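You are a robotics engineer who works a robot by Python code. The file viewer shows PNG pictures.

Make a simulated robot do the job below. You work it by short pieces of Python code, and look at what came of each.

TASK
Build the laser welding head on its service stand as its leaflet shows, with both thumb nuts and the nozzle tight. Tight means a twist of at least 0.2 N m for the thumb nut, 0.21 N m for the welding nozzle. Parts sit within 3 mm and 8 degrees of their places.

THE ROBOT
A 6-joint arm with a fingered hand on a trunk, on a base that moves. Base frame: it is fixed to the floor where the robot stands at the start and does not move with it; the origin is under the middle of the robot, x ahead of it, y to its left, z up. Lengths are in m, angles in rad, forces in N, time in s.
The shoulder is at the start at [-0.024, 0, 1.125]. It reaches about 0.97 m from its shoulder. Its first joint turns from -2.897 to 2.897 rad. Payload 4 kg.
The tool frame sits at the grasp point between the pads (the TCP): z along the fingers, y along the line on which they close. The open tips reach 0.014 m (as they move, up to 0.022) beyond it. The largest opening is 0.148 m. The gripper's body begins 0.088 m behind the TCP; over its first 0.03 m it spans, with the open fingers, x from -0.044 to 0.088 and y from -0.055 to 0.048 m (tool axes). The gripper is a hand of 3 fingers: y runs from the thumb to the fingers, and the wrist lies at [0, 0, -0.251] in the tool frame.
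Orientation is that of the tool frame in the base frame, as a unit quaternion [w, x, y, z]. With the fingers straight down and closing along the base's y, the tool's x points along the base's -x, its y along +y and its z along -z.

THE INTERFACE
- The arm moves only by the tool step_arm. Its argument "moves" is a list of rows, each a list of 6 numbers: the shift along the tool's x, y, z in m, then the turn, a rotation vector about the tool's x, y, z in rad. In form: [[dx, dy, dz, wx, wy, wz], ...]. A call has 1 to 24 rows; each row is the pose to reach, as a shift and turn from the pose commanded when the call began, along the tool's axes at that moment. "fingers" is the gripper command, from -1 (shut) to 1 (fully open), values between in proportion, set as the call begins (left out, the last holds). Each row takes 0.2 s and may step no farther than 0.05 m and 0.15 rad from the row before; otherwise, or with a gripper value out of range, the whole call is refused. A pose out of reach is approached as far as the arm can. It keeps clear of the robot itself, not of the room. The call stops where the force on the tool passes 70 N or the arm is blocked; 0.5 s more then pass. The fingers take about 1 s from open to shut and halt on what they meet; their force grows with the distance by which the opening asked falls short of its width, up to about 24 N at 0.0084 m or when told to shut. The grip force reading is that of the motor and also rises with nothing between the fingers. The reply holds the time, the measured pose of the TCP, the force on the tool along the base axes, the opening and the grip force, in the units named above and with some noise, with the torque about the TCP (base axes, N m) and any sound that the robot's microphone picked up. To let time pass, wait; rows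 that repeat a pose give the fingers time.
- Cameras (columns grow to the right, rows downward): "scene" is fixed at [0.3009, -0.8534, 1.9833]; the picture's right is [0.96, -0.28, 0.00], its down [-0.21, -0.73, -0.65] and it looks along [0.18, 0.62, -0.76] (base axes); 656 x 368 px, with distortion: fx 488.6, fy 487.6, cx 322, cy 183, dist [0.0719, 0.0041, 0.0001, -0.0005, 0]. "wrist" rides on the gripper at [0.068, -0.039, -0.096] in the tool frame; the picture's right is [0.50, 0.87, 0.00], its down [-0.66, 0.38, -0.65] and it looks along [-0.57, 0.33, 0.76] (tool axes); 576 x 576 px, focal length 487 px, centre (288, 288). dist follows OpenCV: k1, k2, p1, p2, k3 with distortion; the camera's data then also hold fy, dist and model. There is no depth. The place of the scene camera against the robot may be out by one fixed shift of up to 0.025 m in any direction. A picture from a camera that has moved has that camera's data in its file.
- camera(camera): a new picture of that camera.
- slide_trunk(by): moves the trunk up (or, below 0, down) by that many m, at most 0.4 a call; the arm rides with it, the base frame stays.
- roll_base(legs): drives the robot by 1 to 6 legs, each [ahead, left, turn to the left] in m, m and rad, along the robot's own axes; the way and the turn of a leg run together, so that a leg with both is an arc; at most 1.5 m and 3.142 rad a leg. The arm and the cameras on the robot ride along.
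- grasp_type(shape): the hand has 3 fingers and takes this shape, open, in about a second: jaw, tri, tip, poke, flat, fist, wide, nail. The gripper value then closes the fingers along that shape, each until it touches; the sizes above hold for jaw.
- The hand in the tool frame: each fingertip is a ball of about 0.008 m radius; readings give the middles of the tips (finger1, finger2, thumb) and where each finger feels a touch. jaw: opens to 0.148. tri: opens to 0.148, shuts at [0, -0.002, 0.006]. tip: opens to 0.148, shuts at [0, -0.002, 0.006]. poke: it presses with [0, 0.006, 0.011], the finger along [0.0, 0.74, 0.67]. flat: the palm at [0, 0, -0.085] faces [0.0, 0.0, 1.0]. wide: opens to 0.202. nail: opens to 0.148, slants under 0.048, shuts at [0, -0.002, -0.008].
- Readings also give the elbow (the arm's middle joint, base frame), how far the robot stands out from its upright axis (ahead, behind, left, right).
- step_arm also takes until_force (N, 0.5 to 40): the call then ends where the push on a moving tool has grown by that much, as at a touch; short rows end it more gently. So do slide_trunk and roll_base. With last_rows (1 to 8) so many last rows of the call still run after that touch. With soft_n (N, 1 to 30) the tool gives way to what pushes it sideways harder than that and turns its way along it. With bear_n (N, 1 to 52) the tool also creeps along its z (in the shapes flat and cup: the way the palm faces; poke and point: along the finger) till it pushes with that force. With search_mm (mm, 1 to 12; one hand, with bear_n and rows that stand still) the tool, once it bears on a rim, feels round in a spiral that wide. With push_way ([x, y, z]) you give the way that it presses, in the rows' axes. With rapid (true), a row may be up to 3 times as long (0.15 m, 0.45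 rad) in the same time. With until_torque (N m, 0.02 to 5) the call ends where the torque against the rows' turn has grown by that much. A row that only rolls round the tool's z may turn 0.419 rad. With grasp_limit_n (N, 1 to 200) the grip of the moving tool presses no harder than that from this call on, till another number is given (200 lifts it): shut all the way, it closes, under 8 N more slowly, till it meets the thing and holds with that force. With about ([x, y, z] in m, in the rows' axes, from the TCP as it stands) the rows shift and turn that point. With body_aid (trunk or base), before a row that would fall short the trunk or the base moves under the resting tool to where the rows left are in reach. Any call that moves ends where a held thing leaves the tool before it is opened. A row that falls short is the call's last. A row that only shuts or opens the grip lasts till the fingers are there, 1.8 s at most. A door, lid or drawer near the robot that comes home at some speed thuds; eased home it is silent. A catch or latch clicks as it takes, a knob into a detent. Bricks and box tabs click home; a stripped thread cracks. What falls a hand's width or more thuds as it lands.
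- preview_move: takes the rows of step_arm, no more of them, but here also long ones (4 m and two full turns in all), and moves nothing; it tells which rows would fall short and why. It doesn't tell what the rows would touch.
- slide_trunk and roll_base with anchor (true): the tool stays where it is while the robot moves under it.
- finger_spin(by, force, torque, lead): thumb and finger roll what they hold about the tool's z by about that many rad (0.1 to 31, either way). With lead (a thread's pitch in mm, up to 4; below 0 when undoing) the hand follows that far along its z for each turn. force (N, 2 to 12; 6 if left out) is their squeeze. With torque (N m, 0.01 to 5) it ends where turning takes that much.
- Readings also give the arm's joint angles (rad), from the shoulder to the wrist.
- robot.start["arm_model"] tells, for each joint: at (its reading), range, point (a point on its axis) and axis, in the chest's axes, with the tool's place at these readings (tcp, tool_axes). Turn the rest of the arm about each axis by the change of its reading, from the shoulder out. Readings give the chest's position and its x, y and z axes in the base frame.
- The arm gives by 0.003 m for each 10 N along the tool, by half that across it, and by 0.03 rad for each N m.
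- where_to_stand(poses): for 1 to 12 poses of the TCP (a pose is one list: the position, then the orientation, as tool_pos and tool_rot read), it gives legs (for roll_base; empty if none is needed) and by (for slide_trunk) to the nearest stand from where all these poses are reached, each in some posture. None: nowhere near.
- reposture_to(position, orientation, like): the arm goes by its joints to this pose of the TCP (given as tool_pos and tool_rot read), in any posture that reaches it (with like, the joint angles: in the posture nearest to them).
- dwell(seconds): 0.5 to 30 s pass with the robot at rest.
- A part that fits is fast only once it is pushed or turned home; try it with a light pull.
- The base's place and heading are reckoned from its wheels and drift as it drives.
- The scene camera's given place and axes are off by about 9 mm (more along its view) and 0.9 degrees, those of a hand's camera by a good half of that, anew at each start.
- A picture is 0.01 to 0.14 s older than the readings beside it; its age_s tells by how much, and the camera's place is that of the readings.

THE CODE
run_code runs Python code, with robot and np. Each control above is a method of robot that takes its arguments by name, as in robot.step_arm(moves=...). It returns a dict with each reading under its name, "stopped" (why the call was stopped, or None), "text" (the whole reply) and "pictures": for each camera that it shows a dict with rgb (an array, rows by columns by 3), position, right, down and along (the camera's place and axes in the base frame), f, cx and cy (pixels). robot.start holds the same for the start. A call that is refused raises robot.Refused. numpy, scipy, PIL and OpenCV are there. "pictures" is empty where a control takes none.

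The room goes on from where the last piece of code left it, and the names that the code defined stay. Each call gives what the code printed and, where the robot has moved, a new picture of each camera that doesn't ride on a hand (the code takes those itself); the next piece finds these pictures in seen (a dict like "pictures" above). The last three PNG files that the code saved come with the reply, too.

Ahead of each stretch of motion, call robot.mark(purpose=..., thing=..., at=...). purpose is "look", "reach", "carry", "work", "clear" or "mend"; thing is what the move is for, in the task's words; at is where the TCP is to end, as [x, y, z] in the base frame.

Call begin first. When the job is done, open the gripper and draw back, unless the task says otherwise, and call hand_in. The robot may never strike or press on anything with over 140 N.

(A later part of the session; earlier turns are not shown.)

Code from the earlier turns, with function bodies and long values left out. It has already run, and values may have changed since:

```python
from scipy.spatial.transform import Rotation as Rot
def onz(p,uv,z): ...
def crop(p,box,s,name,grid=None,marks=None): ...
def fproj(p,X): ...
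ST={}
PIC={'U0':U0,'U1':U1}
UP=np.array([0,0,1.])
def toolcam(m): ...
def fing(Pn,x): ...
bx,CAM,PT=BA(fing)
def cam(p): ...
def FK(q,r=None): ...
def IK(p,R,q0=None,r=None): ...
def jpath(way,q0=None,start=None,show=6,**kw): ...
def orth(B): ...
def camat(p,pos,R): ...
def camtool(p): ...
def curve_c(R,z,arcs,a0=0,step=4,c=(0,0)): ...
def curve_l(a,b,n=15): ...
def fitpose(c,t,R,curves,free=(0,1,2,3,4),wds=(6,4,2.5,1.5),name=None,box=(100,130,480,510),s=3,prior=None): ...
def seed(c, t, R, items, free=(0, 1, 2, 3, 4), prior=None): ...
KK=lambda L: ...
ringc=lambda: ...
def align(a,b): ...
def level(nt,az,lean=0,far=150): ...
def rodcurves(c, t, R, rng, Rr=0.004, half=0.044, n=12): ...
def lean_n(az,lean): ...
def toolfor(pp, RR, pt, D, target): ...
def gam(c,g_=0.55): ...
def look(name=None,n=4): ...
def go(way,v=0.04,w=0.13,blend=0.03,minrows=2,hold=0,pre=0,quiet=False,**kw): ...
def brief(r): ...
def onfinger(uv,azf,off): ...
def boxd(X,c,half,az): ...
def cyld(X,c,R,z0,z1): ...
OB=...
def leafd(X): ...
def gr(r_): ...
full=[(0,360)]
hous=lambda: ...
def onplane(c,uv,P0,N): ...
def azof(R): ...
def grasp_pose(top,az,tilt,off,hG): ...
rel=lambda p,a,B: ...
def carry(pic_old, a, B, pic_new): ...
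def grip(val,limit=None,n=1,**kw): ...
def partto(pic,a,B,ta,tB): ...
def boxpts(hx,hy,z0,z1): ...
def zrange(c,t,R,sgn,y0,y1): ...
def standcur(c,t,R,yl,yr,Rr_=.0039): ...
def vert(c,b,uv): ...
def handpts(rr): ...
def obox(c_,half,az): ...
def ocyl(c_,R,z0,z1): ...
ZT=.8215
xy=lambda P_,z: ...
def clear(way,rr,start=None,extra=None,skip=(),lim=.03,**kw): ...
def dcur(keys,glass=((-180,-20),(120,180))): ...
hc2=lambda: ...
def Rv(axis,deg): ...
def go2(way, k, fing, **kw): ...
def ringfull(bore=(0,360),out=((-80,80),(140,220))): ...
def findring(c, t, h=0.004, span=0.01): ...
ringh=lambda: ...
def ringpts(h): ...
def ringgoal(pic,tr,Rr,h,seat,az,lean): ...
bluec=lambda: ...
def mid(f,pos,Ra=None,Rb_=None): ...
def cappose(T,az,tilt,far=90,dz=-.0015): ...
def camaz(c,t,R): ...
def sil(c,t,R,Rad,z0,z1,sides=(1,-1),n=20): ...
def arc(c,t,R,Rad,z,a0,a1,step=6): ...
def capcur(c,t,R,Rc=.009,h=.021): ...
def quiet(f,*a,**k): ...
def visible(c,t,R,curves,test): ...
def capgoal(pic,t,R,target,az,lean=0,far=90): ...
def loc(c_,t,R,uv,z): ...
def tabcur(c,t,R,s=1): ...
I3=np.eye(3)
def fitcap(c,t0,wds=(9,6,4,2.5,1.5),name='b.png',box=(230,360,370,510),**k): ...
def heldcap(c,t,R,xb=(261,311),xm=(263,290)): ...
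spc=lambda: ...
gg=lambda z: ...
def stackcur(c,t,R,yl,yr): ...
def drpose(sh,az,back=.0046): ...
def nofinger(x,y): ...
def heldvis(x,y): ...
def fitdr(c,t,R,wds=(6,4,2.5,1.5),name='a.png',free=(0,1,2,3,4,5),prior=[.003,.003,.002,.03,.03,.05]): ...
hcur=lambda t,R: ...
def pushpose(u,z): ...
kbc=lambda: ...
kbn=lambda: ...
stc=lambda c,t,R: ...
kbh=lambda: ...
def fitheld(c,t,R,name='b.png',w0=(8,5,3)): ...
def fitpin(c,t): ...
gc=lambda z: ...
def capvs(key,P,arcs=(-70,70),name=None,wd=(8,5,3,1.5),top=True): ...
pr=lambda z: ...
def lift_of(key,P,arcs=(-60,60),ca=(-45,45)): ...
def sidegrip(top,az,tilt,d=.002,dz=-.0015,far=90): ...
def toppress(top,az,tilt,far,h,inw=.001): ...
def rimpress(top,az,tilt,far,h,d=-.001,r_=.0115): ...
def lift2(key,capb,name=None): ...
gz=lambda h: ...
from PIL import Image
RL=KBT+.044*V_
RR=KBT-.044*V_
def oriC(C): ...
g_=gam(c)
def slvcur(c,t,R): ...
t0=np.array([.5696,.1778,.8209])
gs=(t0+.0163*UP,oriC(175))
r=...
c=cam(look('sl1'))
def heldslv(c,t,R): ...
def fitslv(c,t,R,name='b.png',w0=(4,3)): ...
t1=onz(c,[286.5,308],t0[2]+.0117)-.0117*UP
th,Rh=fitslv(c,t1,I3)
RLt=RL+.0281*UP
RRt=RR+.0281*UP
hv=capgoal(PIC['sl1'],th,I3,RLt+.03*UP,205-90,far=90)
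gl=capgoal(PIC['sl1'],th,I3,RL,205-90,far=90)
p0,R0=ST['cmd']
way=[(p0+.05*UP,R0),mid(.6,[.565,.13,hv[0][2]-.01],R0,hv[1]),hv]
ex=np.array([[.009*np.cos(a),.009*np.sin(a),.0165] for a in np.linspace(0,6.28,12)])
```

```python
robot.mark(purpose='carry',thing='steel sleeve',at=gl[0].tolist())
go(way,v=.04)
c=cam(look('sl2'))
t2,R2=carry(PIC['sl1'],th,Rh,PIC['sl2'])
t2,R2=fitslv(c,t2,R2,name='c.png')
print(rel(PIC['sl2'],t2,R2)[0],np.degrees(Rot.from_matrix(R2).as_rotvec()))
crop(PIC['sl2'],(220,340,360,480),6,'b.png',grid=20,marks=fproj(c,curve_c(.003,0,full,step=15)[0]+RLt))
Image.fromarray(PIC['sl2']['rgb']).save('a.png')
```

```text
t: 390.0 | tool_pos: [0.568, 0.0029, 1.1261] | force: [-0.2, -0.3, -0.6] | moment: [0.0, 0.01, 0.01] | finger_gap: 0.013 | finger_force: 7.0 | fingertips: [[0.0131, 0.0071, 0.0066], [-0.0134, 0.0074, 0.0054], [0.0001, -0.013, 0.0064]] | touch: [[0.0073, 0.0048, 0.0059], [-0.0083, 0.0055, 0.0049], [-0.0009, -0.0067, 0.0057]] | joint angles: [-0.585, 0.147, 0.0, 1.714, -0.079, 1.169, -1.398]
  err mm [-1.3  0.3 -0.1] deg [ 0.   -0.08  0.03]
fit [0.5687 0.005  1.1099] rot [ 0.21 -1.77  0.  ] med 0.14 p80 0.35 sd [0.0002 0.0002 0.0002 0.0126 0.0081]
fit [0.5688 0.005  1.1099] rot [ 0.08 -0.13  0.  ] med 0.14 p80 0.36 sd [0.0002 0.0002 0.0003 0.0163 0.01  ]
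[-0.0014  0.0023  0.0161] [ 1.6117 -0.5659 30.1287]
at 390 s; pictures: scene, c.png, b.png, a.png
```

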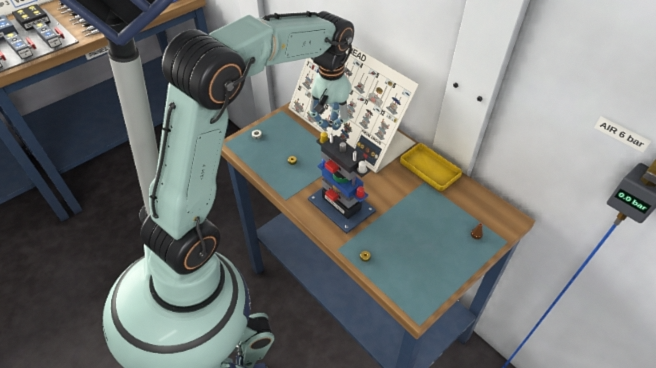

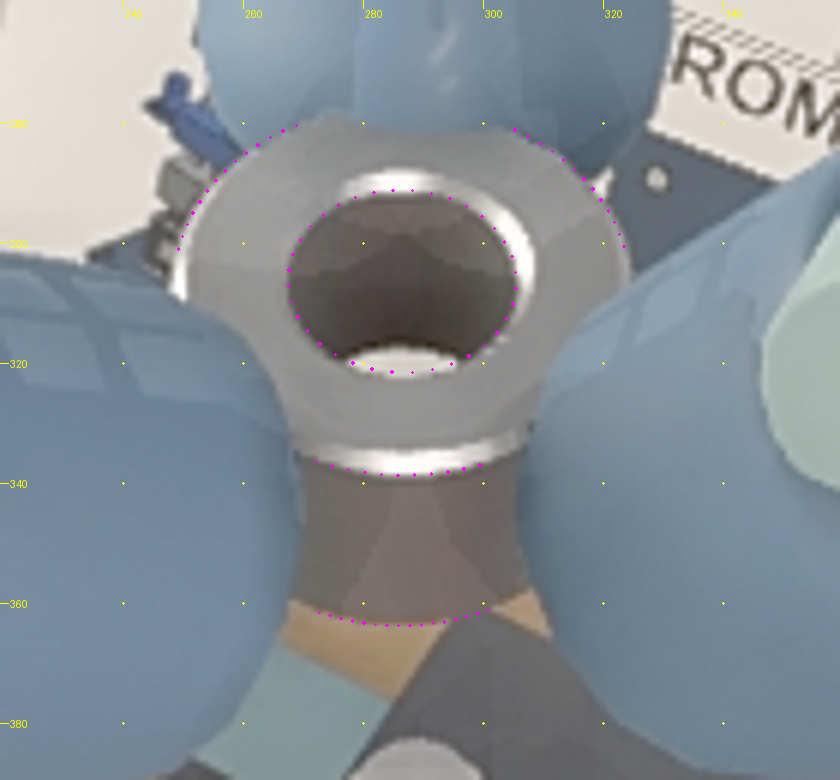

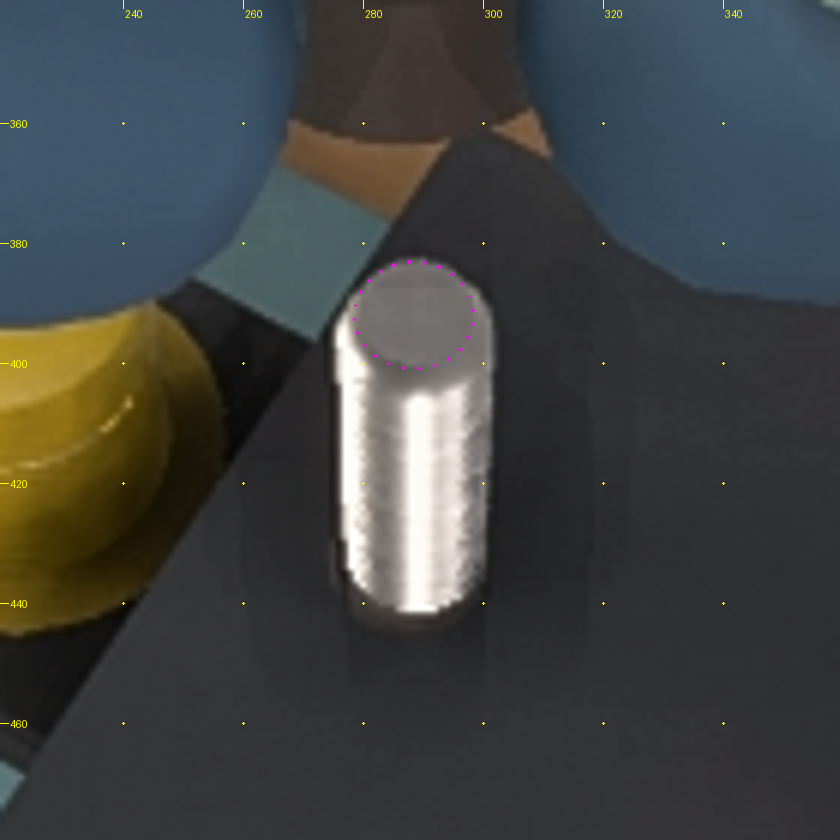

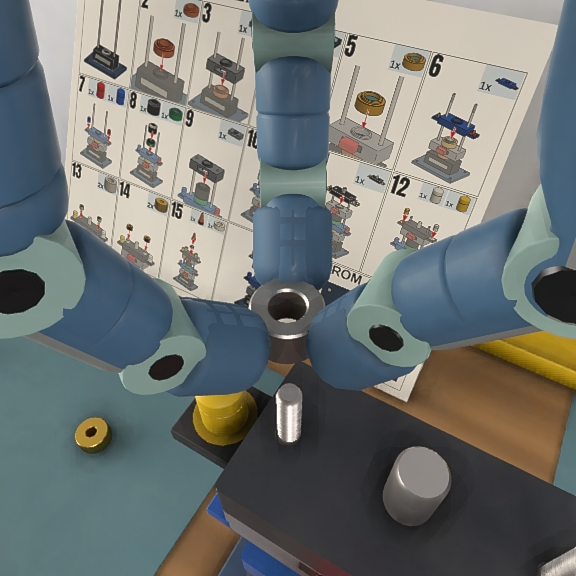

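```python
def fitrod(c,t,name=None):
    tr,_=fitpose(c,t,I3,arc(c,t,I3,.003,0,115,245,10)+sil(c,t,I3,.004,-.012,-.002),free=(0,1),wds=(3,2,1.5),name=name,box=(250,365,330,455),s=8);return tr
tr=fitrod(c,RLt)
def slv2(c,t,R): return heldslv(c,t,R)+arc(c,t,R,.0045,.0003,150,210,8)
t2,R2=fitpose(gam(c),t2,R2,slv2(c,t2,R2),free=(0,1,2,3,4),wds=(3,2,1.5),name='c.png',box=(220,260,360,390),s=6,prior=[.003,.003,.001,.1,.1,.05])
n2=R2[:,2];print(np.degrees(n2[:2]))
Rn=align(UP,n2)
a=partto(PIC['sl2'],t2,Rn,tr+.003*UP,I3)
b=partto(PIC['sl2'],t2,Rn,tr-.0295*UP,I3)
print(a[0],b[0])
go([a],v=.02)
c=cam(look('sl3'));t3,R3=fitslv(c,*carry(PIC['sl2'],t2,R2,PIC['sl3']),name='b.png')
print(t3,np.degrees(R3[:2,2]))
crop(PIC['sl3'],(220,260,360,420),6,'a.png',grid=20,marks=fproj(c,np.vstack([k[0] for k in sil(c,tr,I3,.004,-.028,-.002)])+tr))
```

```text
fit [0.5695 0.0046 1.0795] rot [0. 0. 0.] med 0.1 p80 0.32 sd [0.0001 0.0001]
fit [0.5689 0.0051 1.11  ] rot [ 0.18 -1.41  0.  ] med 0.11 p80 0.34 sd [0.0001 0.0002 0.0003 0.0106 0.0077]
[-1.2565 -2.5444]
[0.5694 0.0026 1.0986] [0.5694 0.0026 1.0661]
t: 390.8 | tool_pos: [0.5699, 0.0038, 1.099] | force: [-0.8, 0.0, -0.1] | moment: [-0.02, -0.02, 0.04] | finger_gap: 0.0129 | finger_force: 7.2 | fingertips: [[0.0131, 0.0071, 0.0066], [-0.0131, 0.0082, 0.0046], [0.0001, -0.013, 0.0064]] | touch: [[0.0078, 0.0047, 0.0056], [-0.0085, 0.0046, 0.005], [-0.0012, -0.0073, 0.0063]] | joint angles: [-0.593, 0.201, 0.0, 1.723, -0.106, 1.15, -1.374]
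  err mm [0.2 0.6 0.1] deg [ 0.05  0.13 -0.03]
fit [0.5694 0.0046 1.0833] rot [-0.6   1.16  0.  ] med 0.2 p80 0.43 sd [0.0002 0.0002 0.0002 0.0139 0.008 ]
fit [0.5694 0.0047 1.0833] rot [0.08 0.08 0.  ] med 0.2 p80 0.42 sd [0.0002 0.0002 0.0003 0.018  0.0096]
[0.5694 0.0047 1.0833] [0.9476 1.0239]
at 391 s; pictures: scene, c.png, b.png, a.png
```

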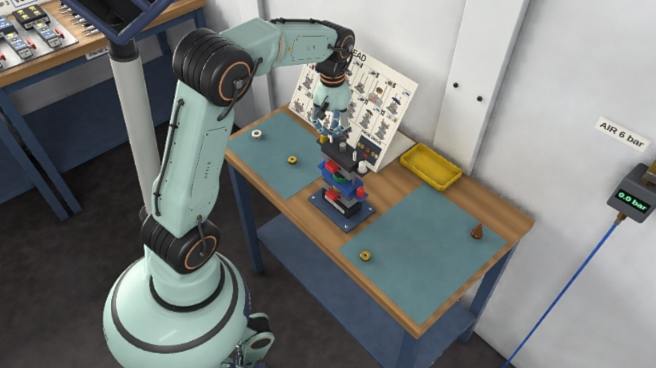

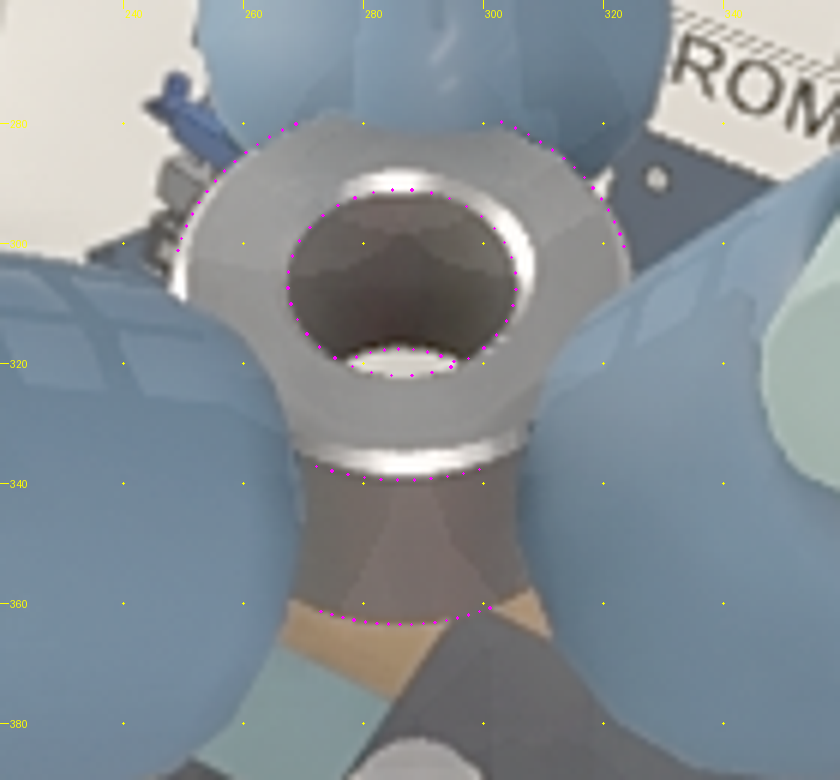

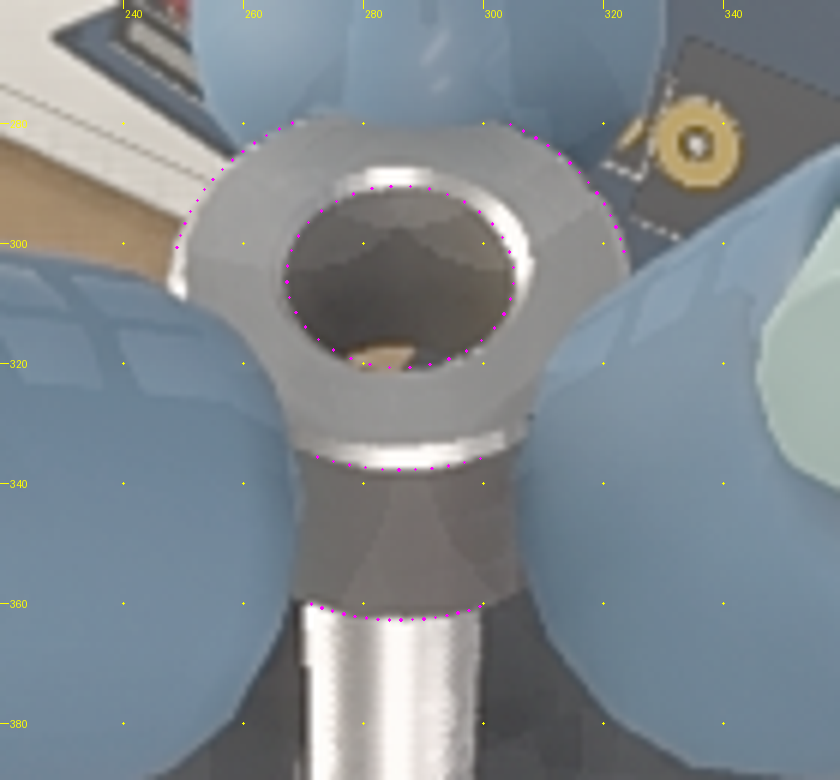

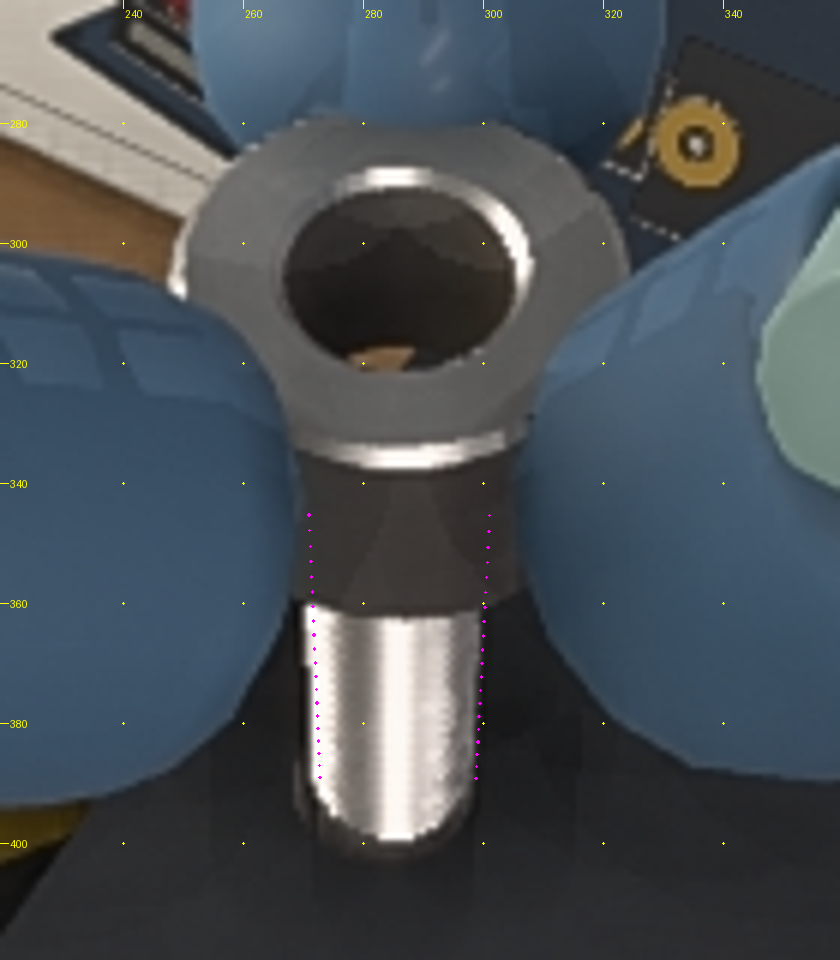

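```python
p0,R0=ST['cmd']
r=go([(p0-.0335*UP,R0)],v=.005,until_force=3)
c=cam(look('sl4'));t4,R4=fitslv(c,*carry(PIC['sl3'],t3,R3,PIC['sl4']),name='b.png')
print(t4,t4-RL,np.degrees(R4[:2,2]))
Image.fromarray(PIC['sl4']['rgb']).save('a.png')
```

```text
t: 392.8 | tool_pos: [0.5684, 0.0032, 1.0666] | force: [-0.3, 1.5, 1.4] | moment: [0.03, -0.02, 0.02] | finger_gap: 0.0137 | finger_force: 7.1 | fingertips: [[0.0134, 0.0081, 0.0062], [-0.0131, 0.0082, 0.0046], [0.0001, -0.013, 0.0064]] | touch: [[0.0079, 0.005, 0.0057], [-0.0096, 0.0058, 0.0078], [-0.0016, -0.0074, 0.0056]] | joint angles: [-0.586, 0.232, 0.0, 1.777, -0.11, 1.063, -1.368]
  err mm [-0.4  0.5 -0.2] deg [-0.03 -0.23 -0.09]
fit [0.5688 0.0048 1.0505] rot [1.56 0.33 0.  ] med 0.19 p80 0.68 sd [0.0002 0.0002 0.0003 0.0144 0.0087]
fit [0.5688 0.0047 1.0507] rot [-0.23 -0.23  0.  ] med 0.1 p80 0.34 sd [0.0002 0.0002 0.0003 0.0152 0.0091]
[0.5688 0.0047 1.0507] [-0.0004  0.0002 -0.0007] [ 1.4652 -0.053 ]
at 393 s; pictures: scene, b.png, a.png
```

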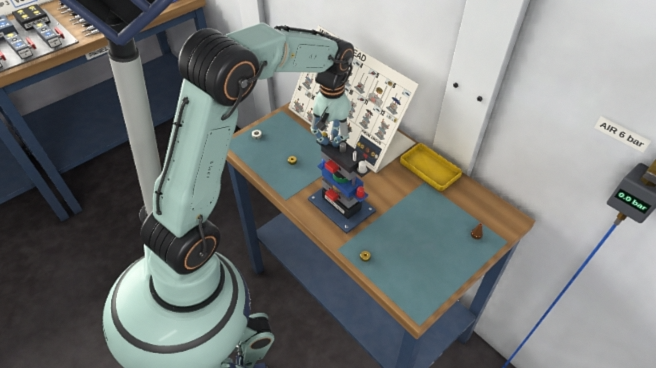

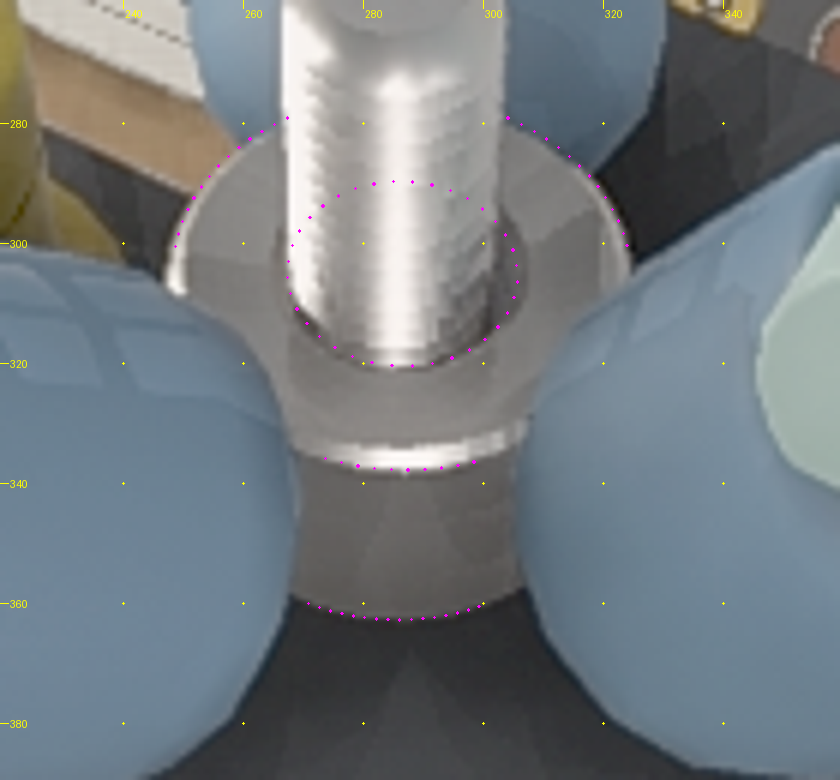

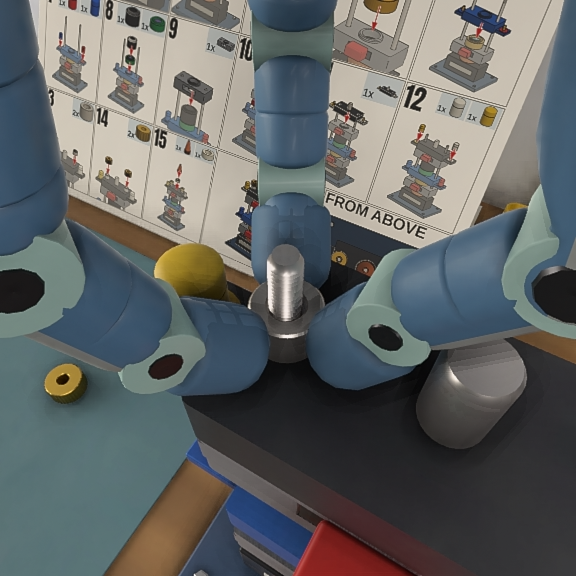

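```python
OB['slL']=ocyl(RL,.009,RL[2],RL[2]+.012)
p0,R0=ST['cmd']
up=(p0+.034*UP,R0)
gs=(xy(PT['sp2'],.8209+.0163),oriC(130));hv=(gs[0]+.045*UP,gs[1])
way=[mid(.1,p0+[.002,.03,.05],R0,gs[1]),mid(.6,[.59,.135,1.07],R0,gs[1]),hv]
clear([up],.0185,skip=('slL',));jpath(way,start=up);clear(way,.0225,start=up);clear([gs],.0225,start=hv,lim=.05)
```

```text
clear {'rodL': (5, 'f20', 0.0), 'h2': (22, 'f20', 0.0), 'h2C': (19, 'th0', 0.0), 'kbS': (0, 'f20', 0.0), 'kbT': (14, 'f20', 0.0), 'studS': (0, 'th0', 0.0), 'ycapS': (6, 'f20', 0.0)}
rows 13 bad 0 min|j5| 0.8 max step [0.03 0.06 0.   0.09 0.01 0.12 0.15] end [-0.73  0.74  0.    1.5  -0.12  0.8   0.11]
clear {'rodL': (13, 'f20', 0.0), 'studS': (15, 'th0', 0.0), 'ycapS': (27, 'f20', 0.0), 'slL': (24, 'f20', 0.0)}
clear {'leaf': (46, 'f20', 2.0), 'sp2': (6, 'f20', 2.0), 'blueT': (42, 'palm', 1.5), 'kbT': (43, 'palm', 0.0)}
at 393 s; pictures: none, as the robot has not moved
```

```python
robot.mark(purpose='clear',thing='steel sleeve',at=up[0].tolist())
go([(p0+.0012*UP,R0)],v=.001,pre=2,hold=1,fingers=gr(.018),grasp_limit_n=200)
go([up],v=.02)
look('sl5');crop(PIC['sl5'],(200,330,380,490),5,'c.png',grid=20)
robot.mark(purpose='reach',thing='steel sleeve',at=gs[0].tolist())
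go(way,v=.04,fingers=gr(.0225))
c=cam(look('sm0'))
Image.fromarray(PIC['sm0']['rgb']).save('a.png')
t0=xy(PT['sp2'],.8209)
t0,_=fitpose(gam(c),t0,I3,slvcur(c,t0,I3),free=(0,1),wds=(8,5,3,2))
t0,_=fitpose(gam(c),t0,I3,slvcur(c,t0,I3),free=(0,1,2),wds=(2,1.5),name='b.png',box=(230,350,340,470),s=6)
```

```text
t: 394.5 | tool_pos: [0.5681, 0.0031, 1.0664] | force: [0.4, -1.4, 1.6] | moment: [0.01, 0.01, -0.03] | finger_gap: 0.021 | finger_force: 0.1 | fingertips: [[0.0165, 0.0094, 0.0046], [-0.0164, 0.0091, 0.0043], [0.0004, -0.0162, 0.0058]] | touch: [-, [-0.0133, 0.01, 0.0144], [-0.0001, -0.0347, -0.0081]] | joint angles: [-0.588, 0.232, 0.0, 1.777, -0.11, 1.063, -1.368]
  err mm [-0.5  0.2 -1.3] deg [-0.03  0.02  0.  ]
t: 395.3 | tool_pos: [0.5691, 0.0028, 1.099] | force: [-0.1, -0.1, 0.3] | moment: [-0.02, -0.01, 0.01] | finger_gap: 0.0214 | finger_force: 0.0 | fingertips: [[0.0149, 0.0092, 0.005], [-0.0153, 0.0091, 0.0058], [0.0003, -0.0176, 0.0058]] | joint angles: [-0.592, 0.199, 0.0, 1.726, -0.106, 1.148, -1.375]
  err mm [-0.1 -0.4 -1.5] deg [0.07 0.18 0.06]
t: 398.4 | tool_pos: [0.6034, 0.1463, 0.8814] | force: [-0.6, 0.9, 0.6] | moment: [0.01, 0.0, 0.02] | finger_gap: 0.0298 | finger_force: 0.0 | fingertips: [[0.0189, 0.0108, 0.0053], [-0.0193, 0.0113, 0.0053], [-0.0002, -0.0218, 0.0063]] | joint angles: [-0.73, 0.745, 0.0, 1.497, -0.126, 0.803, 0.115]
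  err mm [ 0.6  1.  -1.2] deg [-0.06  0.01 -0.18]
fit [0.6021 0.145  0.8209] rot [0. 0. 0.] med 0.17 p80 0.37 sd [0. 0.]
fit [0.6027 0.1448 0.8196] rot [0. 0. 0.] med 0.11 p80 0.28 sd [0.0002 0.0001 0.0004]
at 398 s; pictures: scene, c.png, a.png, b.png
```

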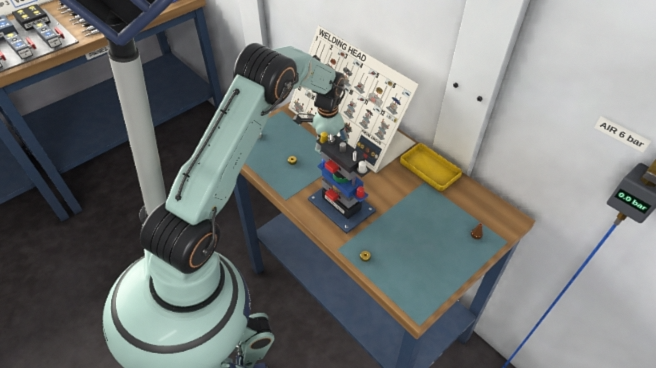

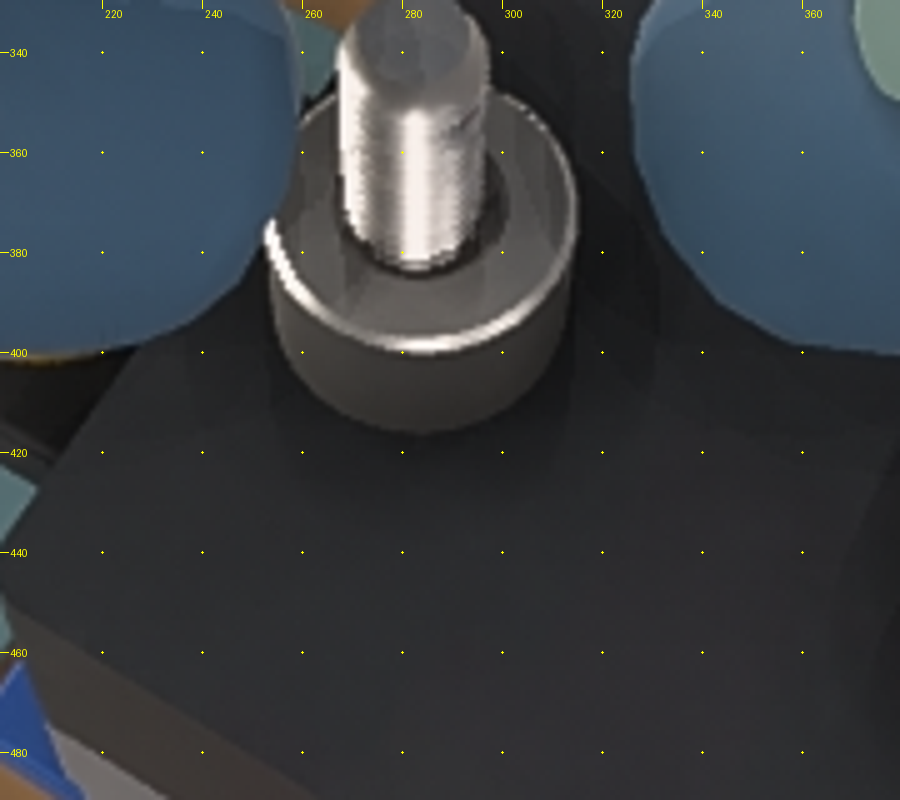

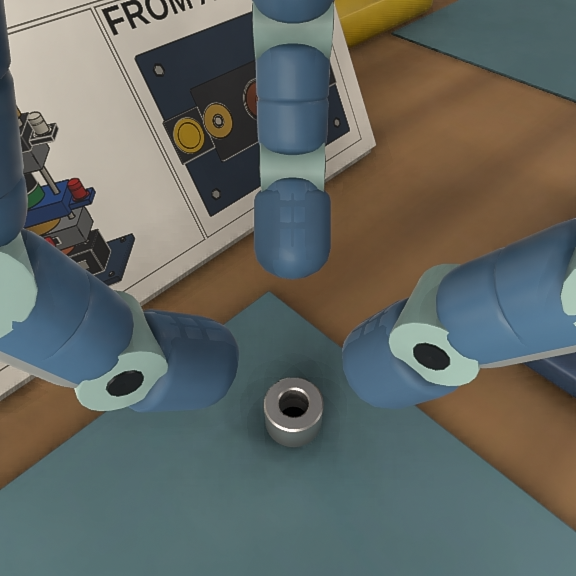

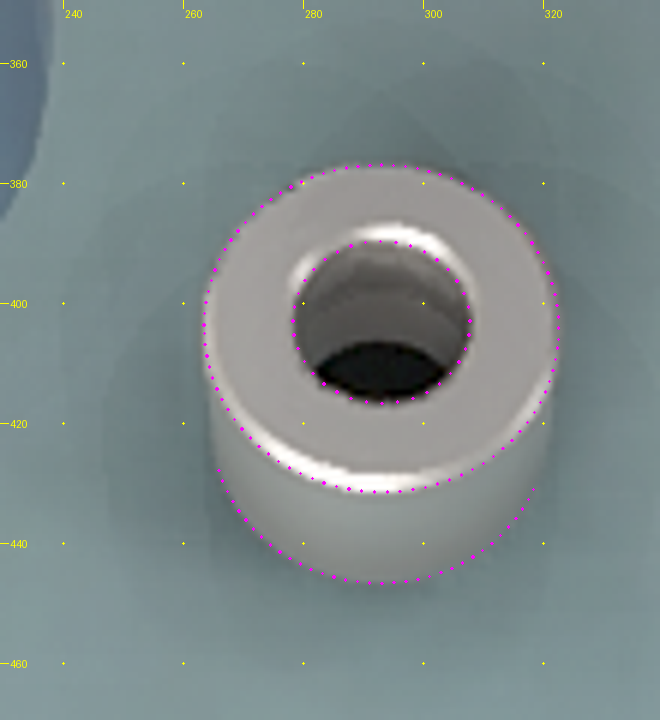

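```python
t0=np.array([.6025,.1449,.8202])
gs=(t0+.0163*UP,oriC(130))
go([(gs[0]+.006*UP,gs[1])],v=.025,quiet=True)
r=go([gs],v=.004,until_force=2.5)
r=grip(-1,limit=7)
if r['finger_force']<5: r=grip(-1,limit=7)
c=cam(look('sm1'))
crop(PIC['sm1'],(210,260,380,410),5,'a.png',grid=20)
p_,Q=camtool(PIC['sm1'])
t1=p_+Q@np.array([-.0003,.001,.0164])
t1,_=fitpose(gam(c),t1,I3,heldslv(c,t1,I3),free=(0,1),wds=(8,6,4))
th,Rh=fitslv(c,t1,I3)
print(rel(PIC['sm1'],th,Rh)[0],np.degrees(Rh[:2,2]))
```

```text
err mm [ 1.6 -0.2  1.8] deg [-0.02  0.06 -0.1 ]
t: 400.1 | tool_pos: [0.6038, 0.1441, 0.839] | force: [-0.5, 0.3, -0.6] | moment: [0.03, -0.03, 0.01] | finger_gap: 0.0298 | finger_force: 0.0 | fingertips: [[0.0189, 0.0108, 0.0053], [-0.0193, 0.0113, 0.0053], [-0.0002, -0.0218, 0.0063]] | joint angles: [-0.721, 0.82, 0.0, 1.497, -0.134, 0.728, 0.12]
  err mm [ 1.4 -0.5  1.2] deg [-0.01  0.01 -0.17]
t: 401.3 | tool_pos: [0.6039, 0.1442, 0.839] | force: [0.1, -0.6, -0.3] | mean force: [-0.15, 0.13, 0.17] | moment: [0.0, 0.0, -0.02] | finger_gap: 0.0147 | finger_force: 7.4 | fingertips: [[0.0142, 0.0076, 0.0046], [-0.0121, 0.0068, 0.0052], [0.0002, -0.0137, 0.0048]] | touch: [[0.009, 0.0053, 0.0044], [-0.0072, 0.004, 0.0048], [0.0012, -0.007, 0.0047]] | joint angles: [-0.721, 0.819, 0.0, 1.497, -0.134, 0.728, 0.119]
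fit [0.6054 0.146  0.821 ] rot [0. 0. 0.] med 0.19 p80 0.38 sd [0. 0.]
fit [0.6055 0.1459 0.8208] rot [-0.52  0.05  0.  ] med 0.14 p80 0.31 sd [0.0002 0.0001 0.0002 0.0128 0.0067]
fit [0.6055 0.1459 0.8208] rot [-0.22  0.16  0.  ] med 0.14 p80 0.3 sd [0.0002 0.0002 0.0002 0.0158 0.0075]
[0.0003 0.0017 0.0166] [0.2121 0.734 ]
at 401 s; pictures: scene, a.png, b.png
```

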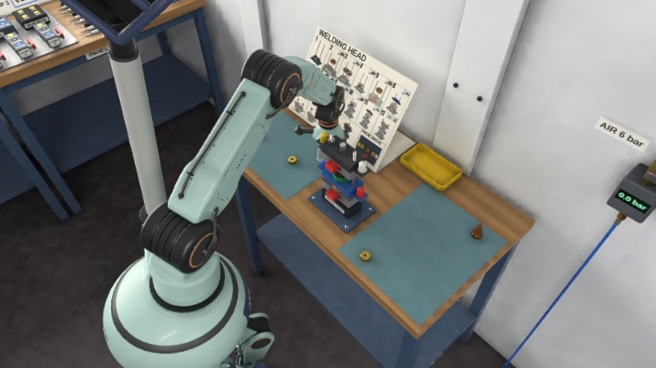

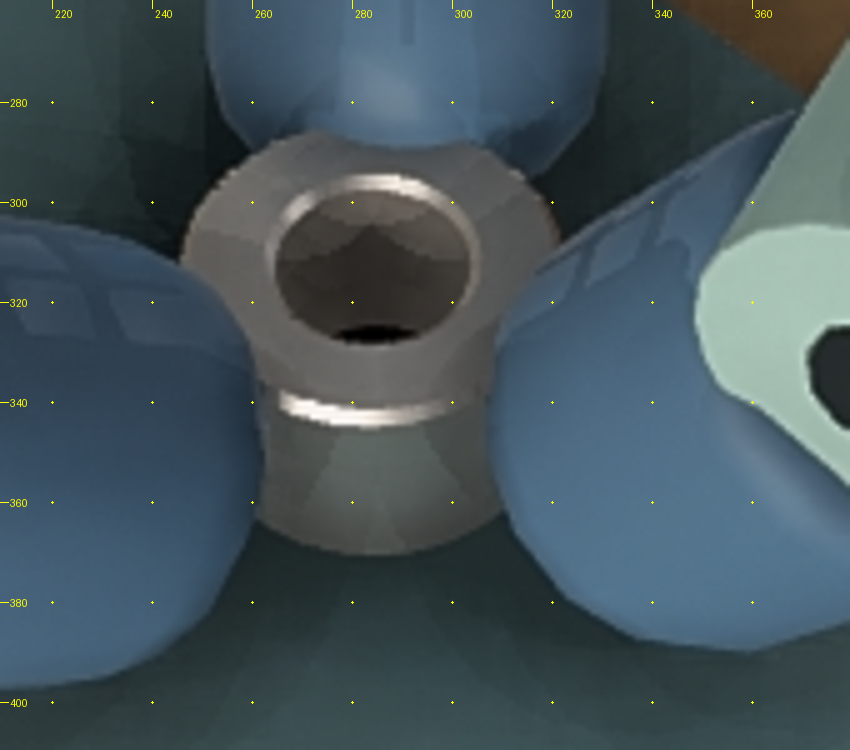

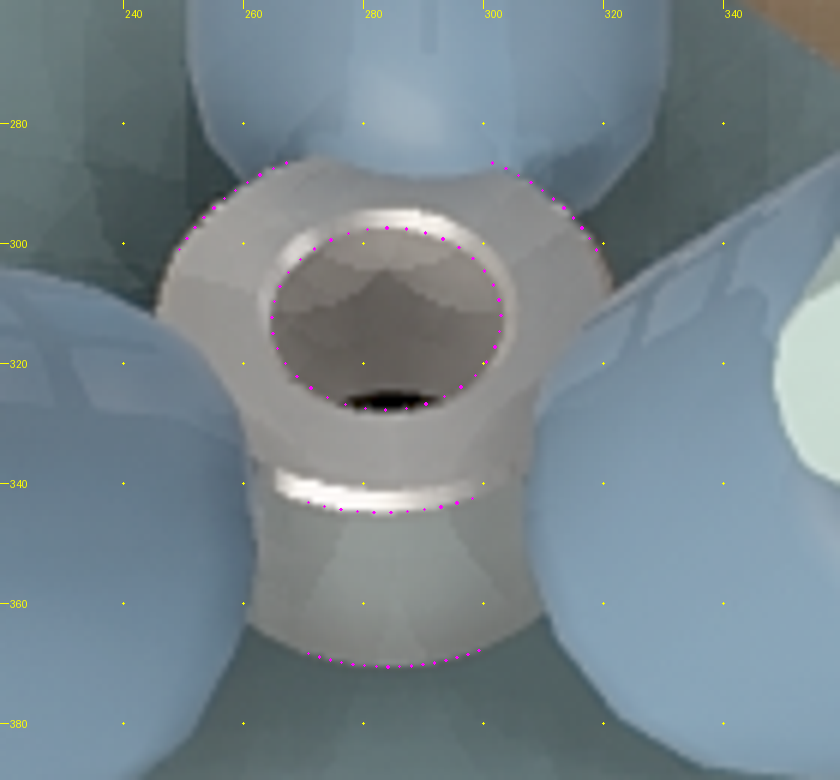

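```python
OB.pop('sp2',None)
gl=capgoal(PIC['sm1'],th,I3,RR,25-90,far=90)
robot.mark(purpose='carry',thing='steel sleeve',at=gl[0].tolist())
p0,R0=ST['cmd']
go([(p0+.015*UP,R0)],v=.008)
c=cam(look('sm2'))
t2,R2=carry(PIC['sm1'],th,Rh,PIC['sm2'])
t2,R2=fitpose(gam(c),t2,R2,slv2(c,t2,R2),free=(0,1,2,3,4),wds=(4,3,2,1.5),name='b.png',box=(220,260,360,390),s=6,prior=[.003,.003,.001,.1,.1,.05])
print(rel(PIC['sm2'],t2,R2)[0],np.degrees(R2[:2,2]))
hv=capgoal(PIC['sm2'],t2,R2,RRt+.03*UP,25-90,far=90)
p0,R0=ST['cmd']
way=[(p0+.04*UP,R0),mid(.2,[.60,.135,1.06],R0,hv[1]),mid(.45,[.60,.09,1.135],R0,hv[1]),mid(.8,[.603,-.02,1.135],R0,hv[1]),hv]
jpath(way);clear(way,.0145,extra=ex,lim=.06);clear([gl],.0145,start=hv,skip=('rodR',))
```

```text
t: 402.2 | tool_pos: [0.6039, 0.1445, 0.8526] | force: [0.2, -0.2, 0.3] | moment: [-0.03, -0.02, 0.04] | finger_gap: 0.0146 | finger_force: 6.9 | fingertips: [[0.0142, 0.0076, 0.0046], [-0.0121, 0.0068, 0.0052], [0.0002, -0.0127, 0.0063]] | touch: [[0.0102, 0.005, 0.0055], [-0.0068, 0.004, 0.0047], [0.0004, -0.0083, 0.0058]] | joint angles: [-0.724, 0.792, 0.0, 1.501, -0.131, 0.75, 0.117]
  err mm [-0.7  0.1  0.3] deg [-0.04  0.    0.  ]
fit [0.6047 0.1454 0.8368] rot [-0.33 -2.64  0.  ] med 0.18 p80 0.4 sd [0.0002 0.0001 0.0003 0.0133 0.0068]
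[0.0001 0.0018 0.0167] [-2.4252  1.1047]
rows 19 bad 0 min|j5| 0.75 max step [0.04 0.06 0.   0.05 0.01 0.08 0.1 ] end [-0.37  0.11  0.    1.75 -0.03  1.12  1.52]
clear {'rodL': (43, 'part', 14.0), 'rodR': (30, 'part', 19.0), 'leaf': (57, 'f20', 0.0), 'blueS': (53, 'palm', 0.25), 'blueT': (42, 'palm', 0.0), 'bcapS': (53, 'palm', 1.25), 'h2': (51, 'palm', 3.0), 'kbS': (51, 'palm', 3.75), 'kbT': (34, 'palm', 3.5), 'studS': (39, 'part', 17.25), 'ycapS': (44, 'palm', 4.0), 'wcapS': (51, 'part', 19.0), 'slL': (57, 'part', 14.0)}
clear {'h2': (25, 'f10', 2.0), 'h2C': (22, 'th0', 2.0), 'kbS': (3, 'f10', 2.0), 'kbT': (17, 'f10', 2.0), 'studS': (3, 'th0', 2.0), 'wcapS': (6, 'f10', 2.0)}
at 402 s; pictures: scene, b.png
```

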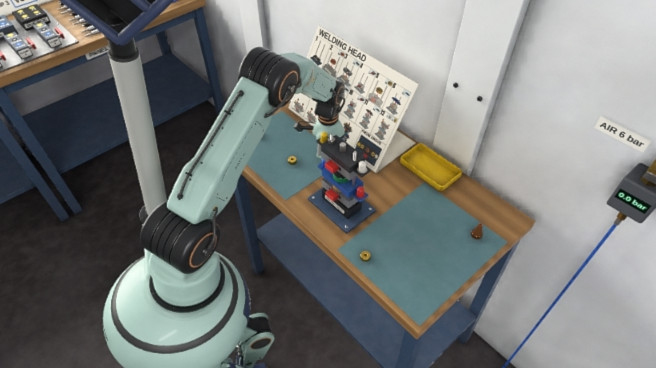

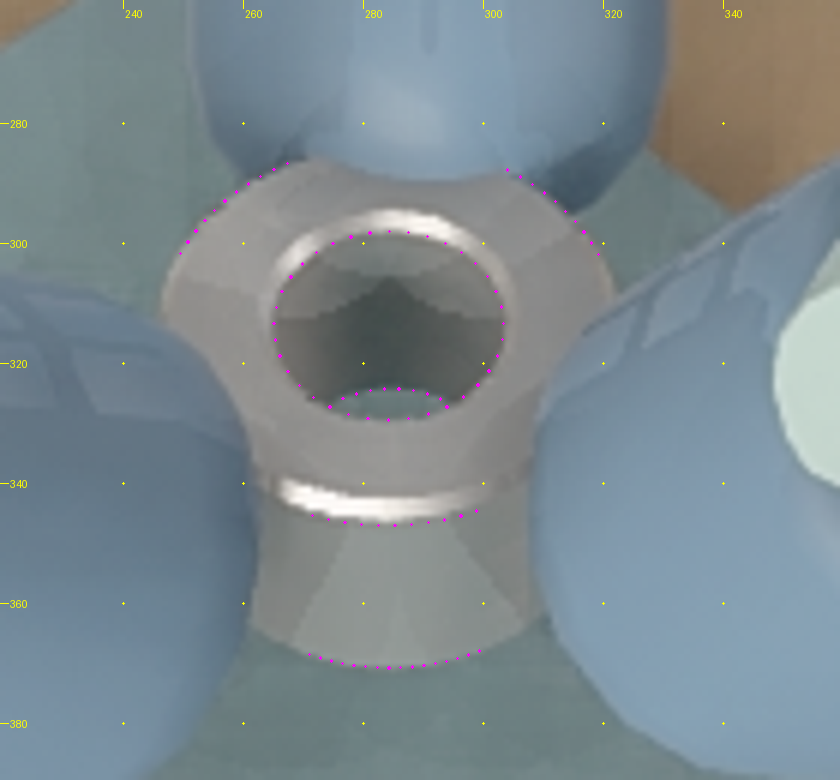

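```python
half=lambda R,f=.5:align(UP,(R[:,2]*f+UP*(1-f))/np.linalg.norm(R[:,2]*f+UP*(1-f)))
hv=capgoal(PIC['sm2'],t2,half(R2),RRt+.03*UP,25-90,far=90);way[-1]=hv
go(way,v=.04)
c=cam(look('sm3'))
t3,R3=carry(PIC['sm2'],t2,R2,PIC['sm3'])
t3,R3=fitpose(gam(c),t3,R3,slv2(c,t3,R3),free=(0,1,2,3,4),wds=(4,3,2,1.5),name='c.png',box=(220,260,360,390),s=6,prior=[.003,.003,.001,.1,.1,.05])
print(rel(PIC['sm3'],t3,R3)[0],np.degrees(R3[:2,2]))
tr,_=fitpose(c,RRt,I3,arc(c,RRt,I3,.003,0,115,245,10)+sil(c,RRt,I3,.004,-.012,-.002),free=(0,1),wds=(8,6,4))
tr=fitrod(c,tr,'b.png');print(tr-RRt)
Image.fromarray(PIC['sm3']['rgb']).save('a.png')
```

```text
t: 406.5 | tool_pos: [0.607, -0.0737, 1.1264] | force: [0.5, -0.8, 0.2] | moment: [0.0, -0.01, 0.02] | finger_gap: 0.0148 | finger_force: 7.0 | fingertips: [[0.0142, 0.0076, 0.0046], [-0.0121, 0.0068, 0.0052], [0.0002, -0.0127, 0.0063]] | touch: [[0.0096, 0.0057, 0.0053], [-0.007, 0.0032, 0.0048], [0.0009, -0.0084, 0.0052]] | joint angles: [-0.384, 0.126, 0.0, 1.731, -0.044, 1.138, 1.525]
  err mm [ 1.5  0.5 -1.2] deg [ 0.12 -0.34  0.3 ]
fit [ 0.608  -0.0753  1.1075] rot [0.94 0.15 0.  ] med 0.17 p80 0.37 sd [0.0002 0.0004 0.0004 0.0161 0.0111]
[-0.0003  0.002   0.017 ] [-0.4486  1.0073]
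fit [ 0.6068 -0.0754  1.0795] rot [0. 0. 0.] med 0.09 p80 0.19 sd [0.     0.0001]
fit [ 0.6068 -0.0755  1.0795] rot [0. 0. 0.] med 0.1 p80 0.18 sd [0.     0.0001]
[ 0.0005 -0.0001  0.    ]
at 406 s; pictures: scene, c.png, b.png, a.png
```

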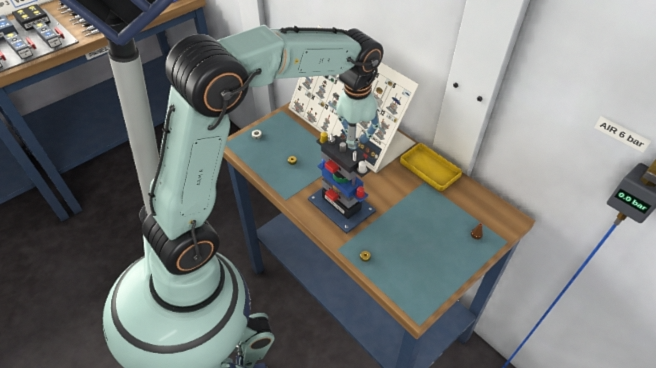

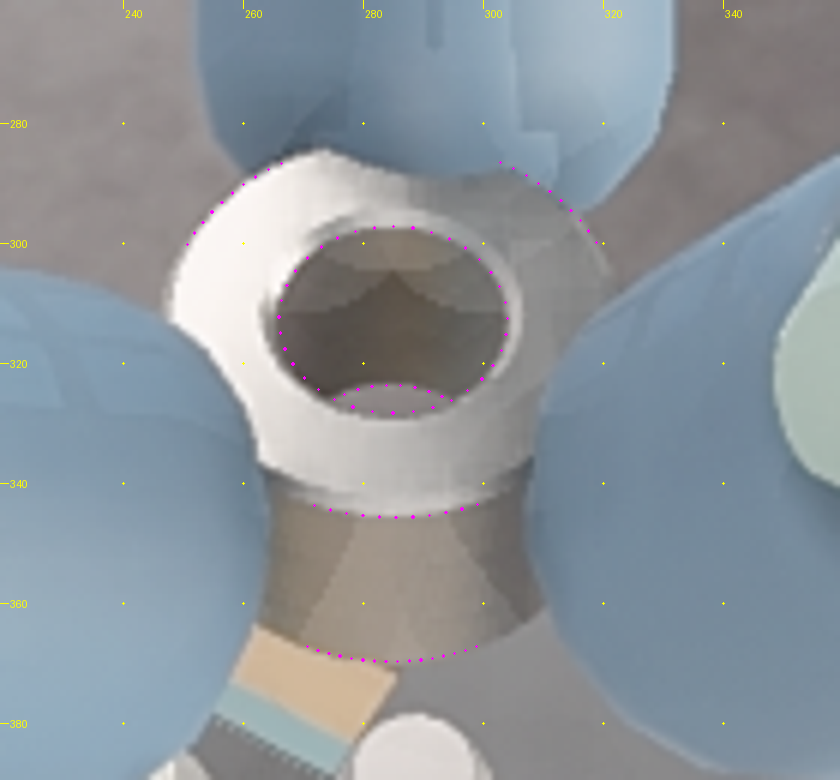

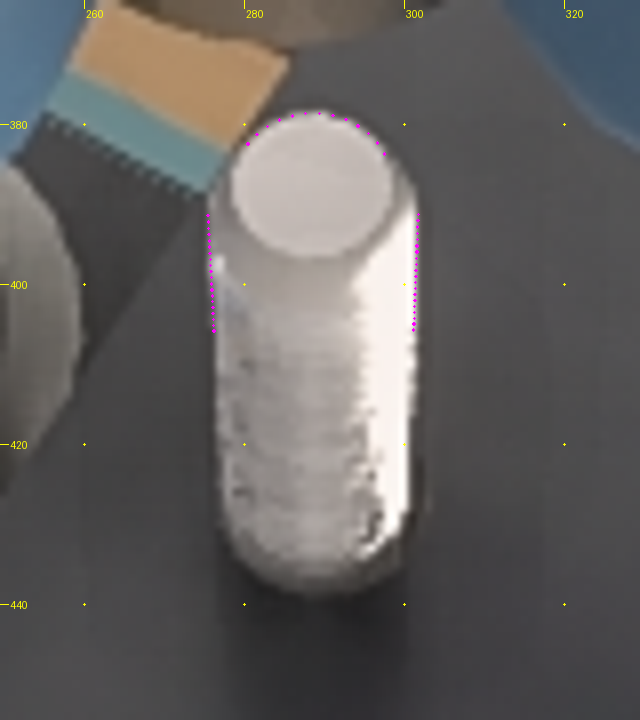

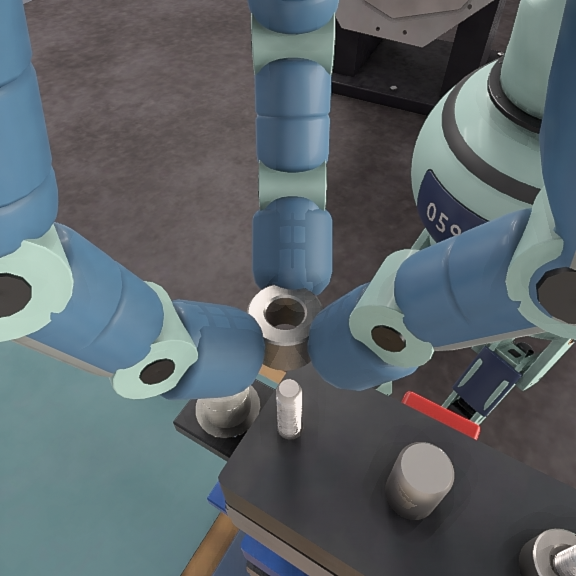

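```python
a=partto(PIC['sm3'],t3,I3,tr+.003*UP,I3)
b=partto(PIC['sm3'],t3,I3,tr-.0295*UP,I3)
go([a],v=.02)
r=go([b],v=.005,until_force=3)
c=cam(look('sm4'));t4,R4=fitslv(c,*carry(PIC['sm3'],t3,R3,PIC['sm4']),name='b.png')
print(t4,t4-RR,np.degrees(R4[:2,2]))
Image.fromarray(PIC['sm4']['rgb']).save('a.png')
```

```text
t: 407.4 | tool_pos: [0.6038, -0.0747, 1.1004] | force: [1.1, 0.1, -0.9] | moment: [0.0, -0.02, -0.02] | finger_gap: 0.0156 | finger_force: 6.2 | fingertips: [[0.0142, 0.0076, 0.0046], [-0.0121, 0.0068, 0.0052], [-0.0003, -0.0132, 0.005]] | touch: [[0.0093, 0.0049, 0.0054], [-0.0066, 0.0043, 0.0056], [0.0012, -0.0073, 0.0056]] | joint angles: [-0.38, 0.143, 0.0, 1.782, -0.045, 1.07, 1.525]
  err mm [-1.6 -0.4  0.8] deg [0.   0.07 0.1 ]
t: 409.7 | tool_pos: [0.6043, -0.075, 1.0684] | force: [0.3, -0.1, 0.2] | moment: [0.0, -0.01, -0.01] | finger_gap: 0.0157 | finger_force: 6.8 | fingertips: [[0.0142, 0.0076, 0.0046], [-0.0121, 0.0068, 0.0052], [-0.0003, -0.0132, 0.005]] | touch: [[0.0092, 0.0054, 0.0055], [-0.0073, 0.0039, 0.004], [0.001, -0.0071, 0.0055]] | joint angles: [-0.377, 0.178, 0.0, 1.834, -0.047, 0.983, 1.525]
  err mm [-1.5 -0.4  0.7] deg [-0.15  0.11  0.12]
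fit [ 0.6053 -0.0747  1.0512] rot [-3.67  5.09  0.  ] med 0.22 p80 0.81 sd [0.0002 0.0002 0.0003 0.0158 0.0092]
fit [ 0.6052 -0.0746  1.0513] rot [-0.68  0.2   0.  ] med 0.15 p80 0.41 sd [0.0002 0.0003 0.0004 0.0185 0.0104]
[ 0.6052 -0.0746  1.0513] [-0.0011  0.0007 -0.0001] [ 2.5471 -5.0493]
at 410 s; pictures: scene, b.png, a.png
```

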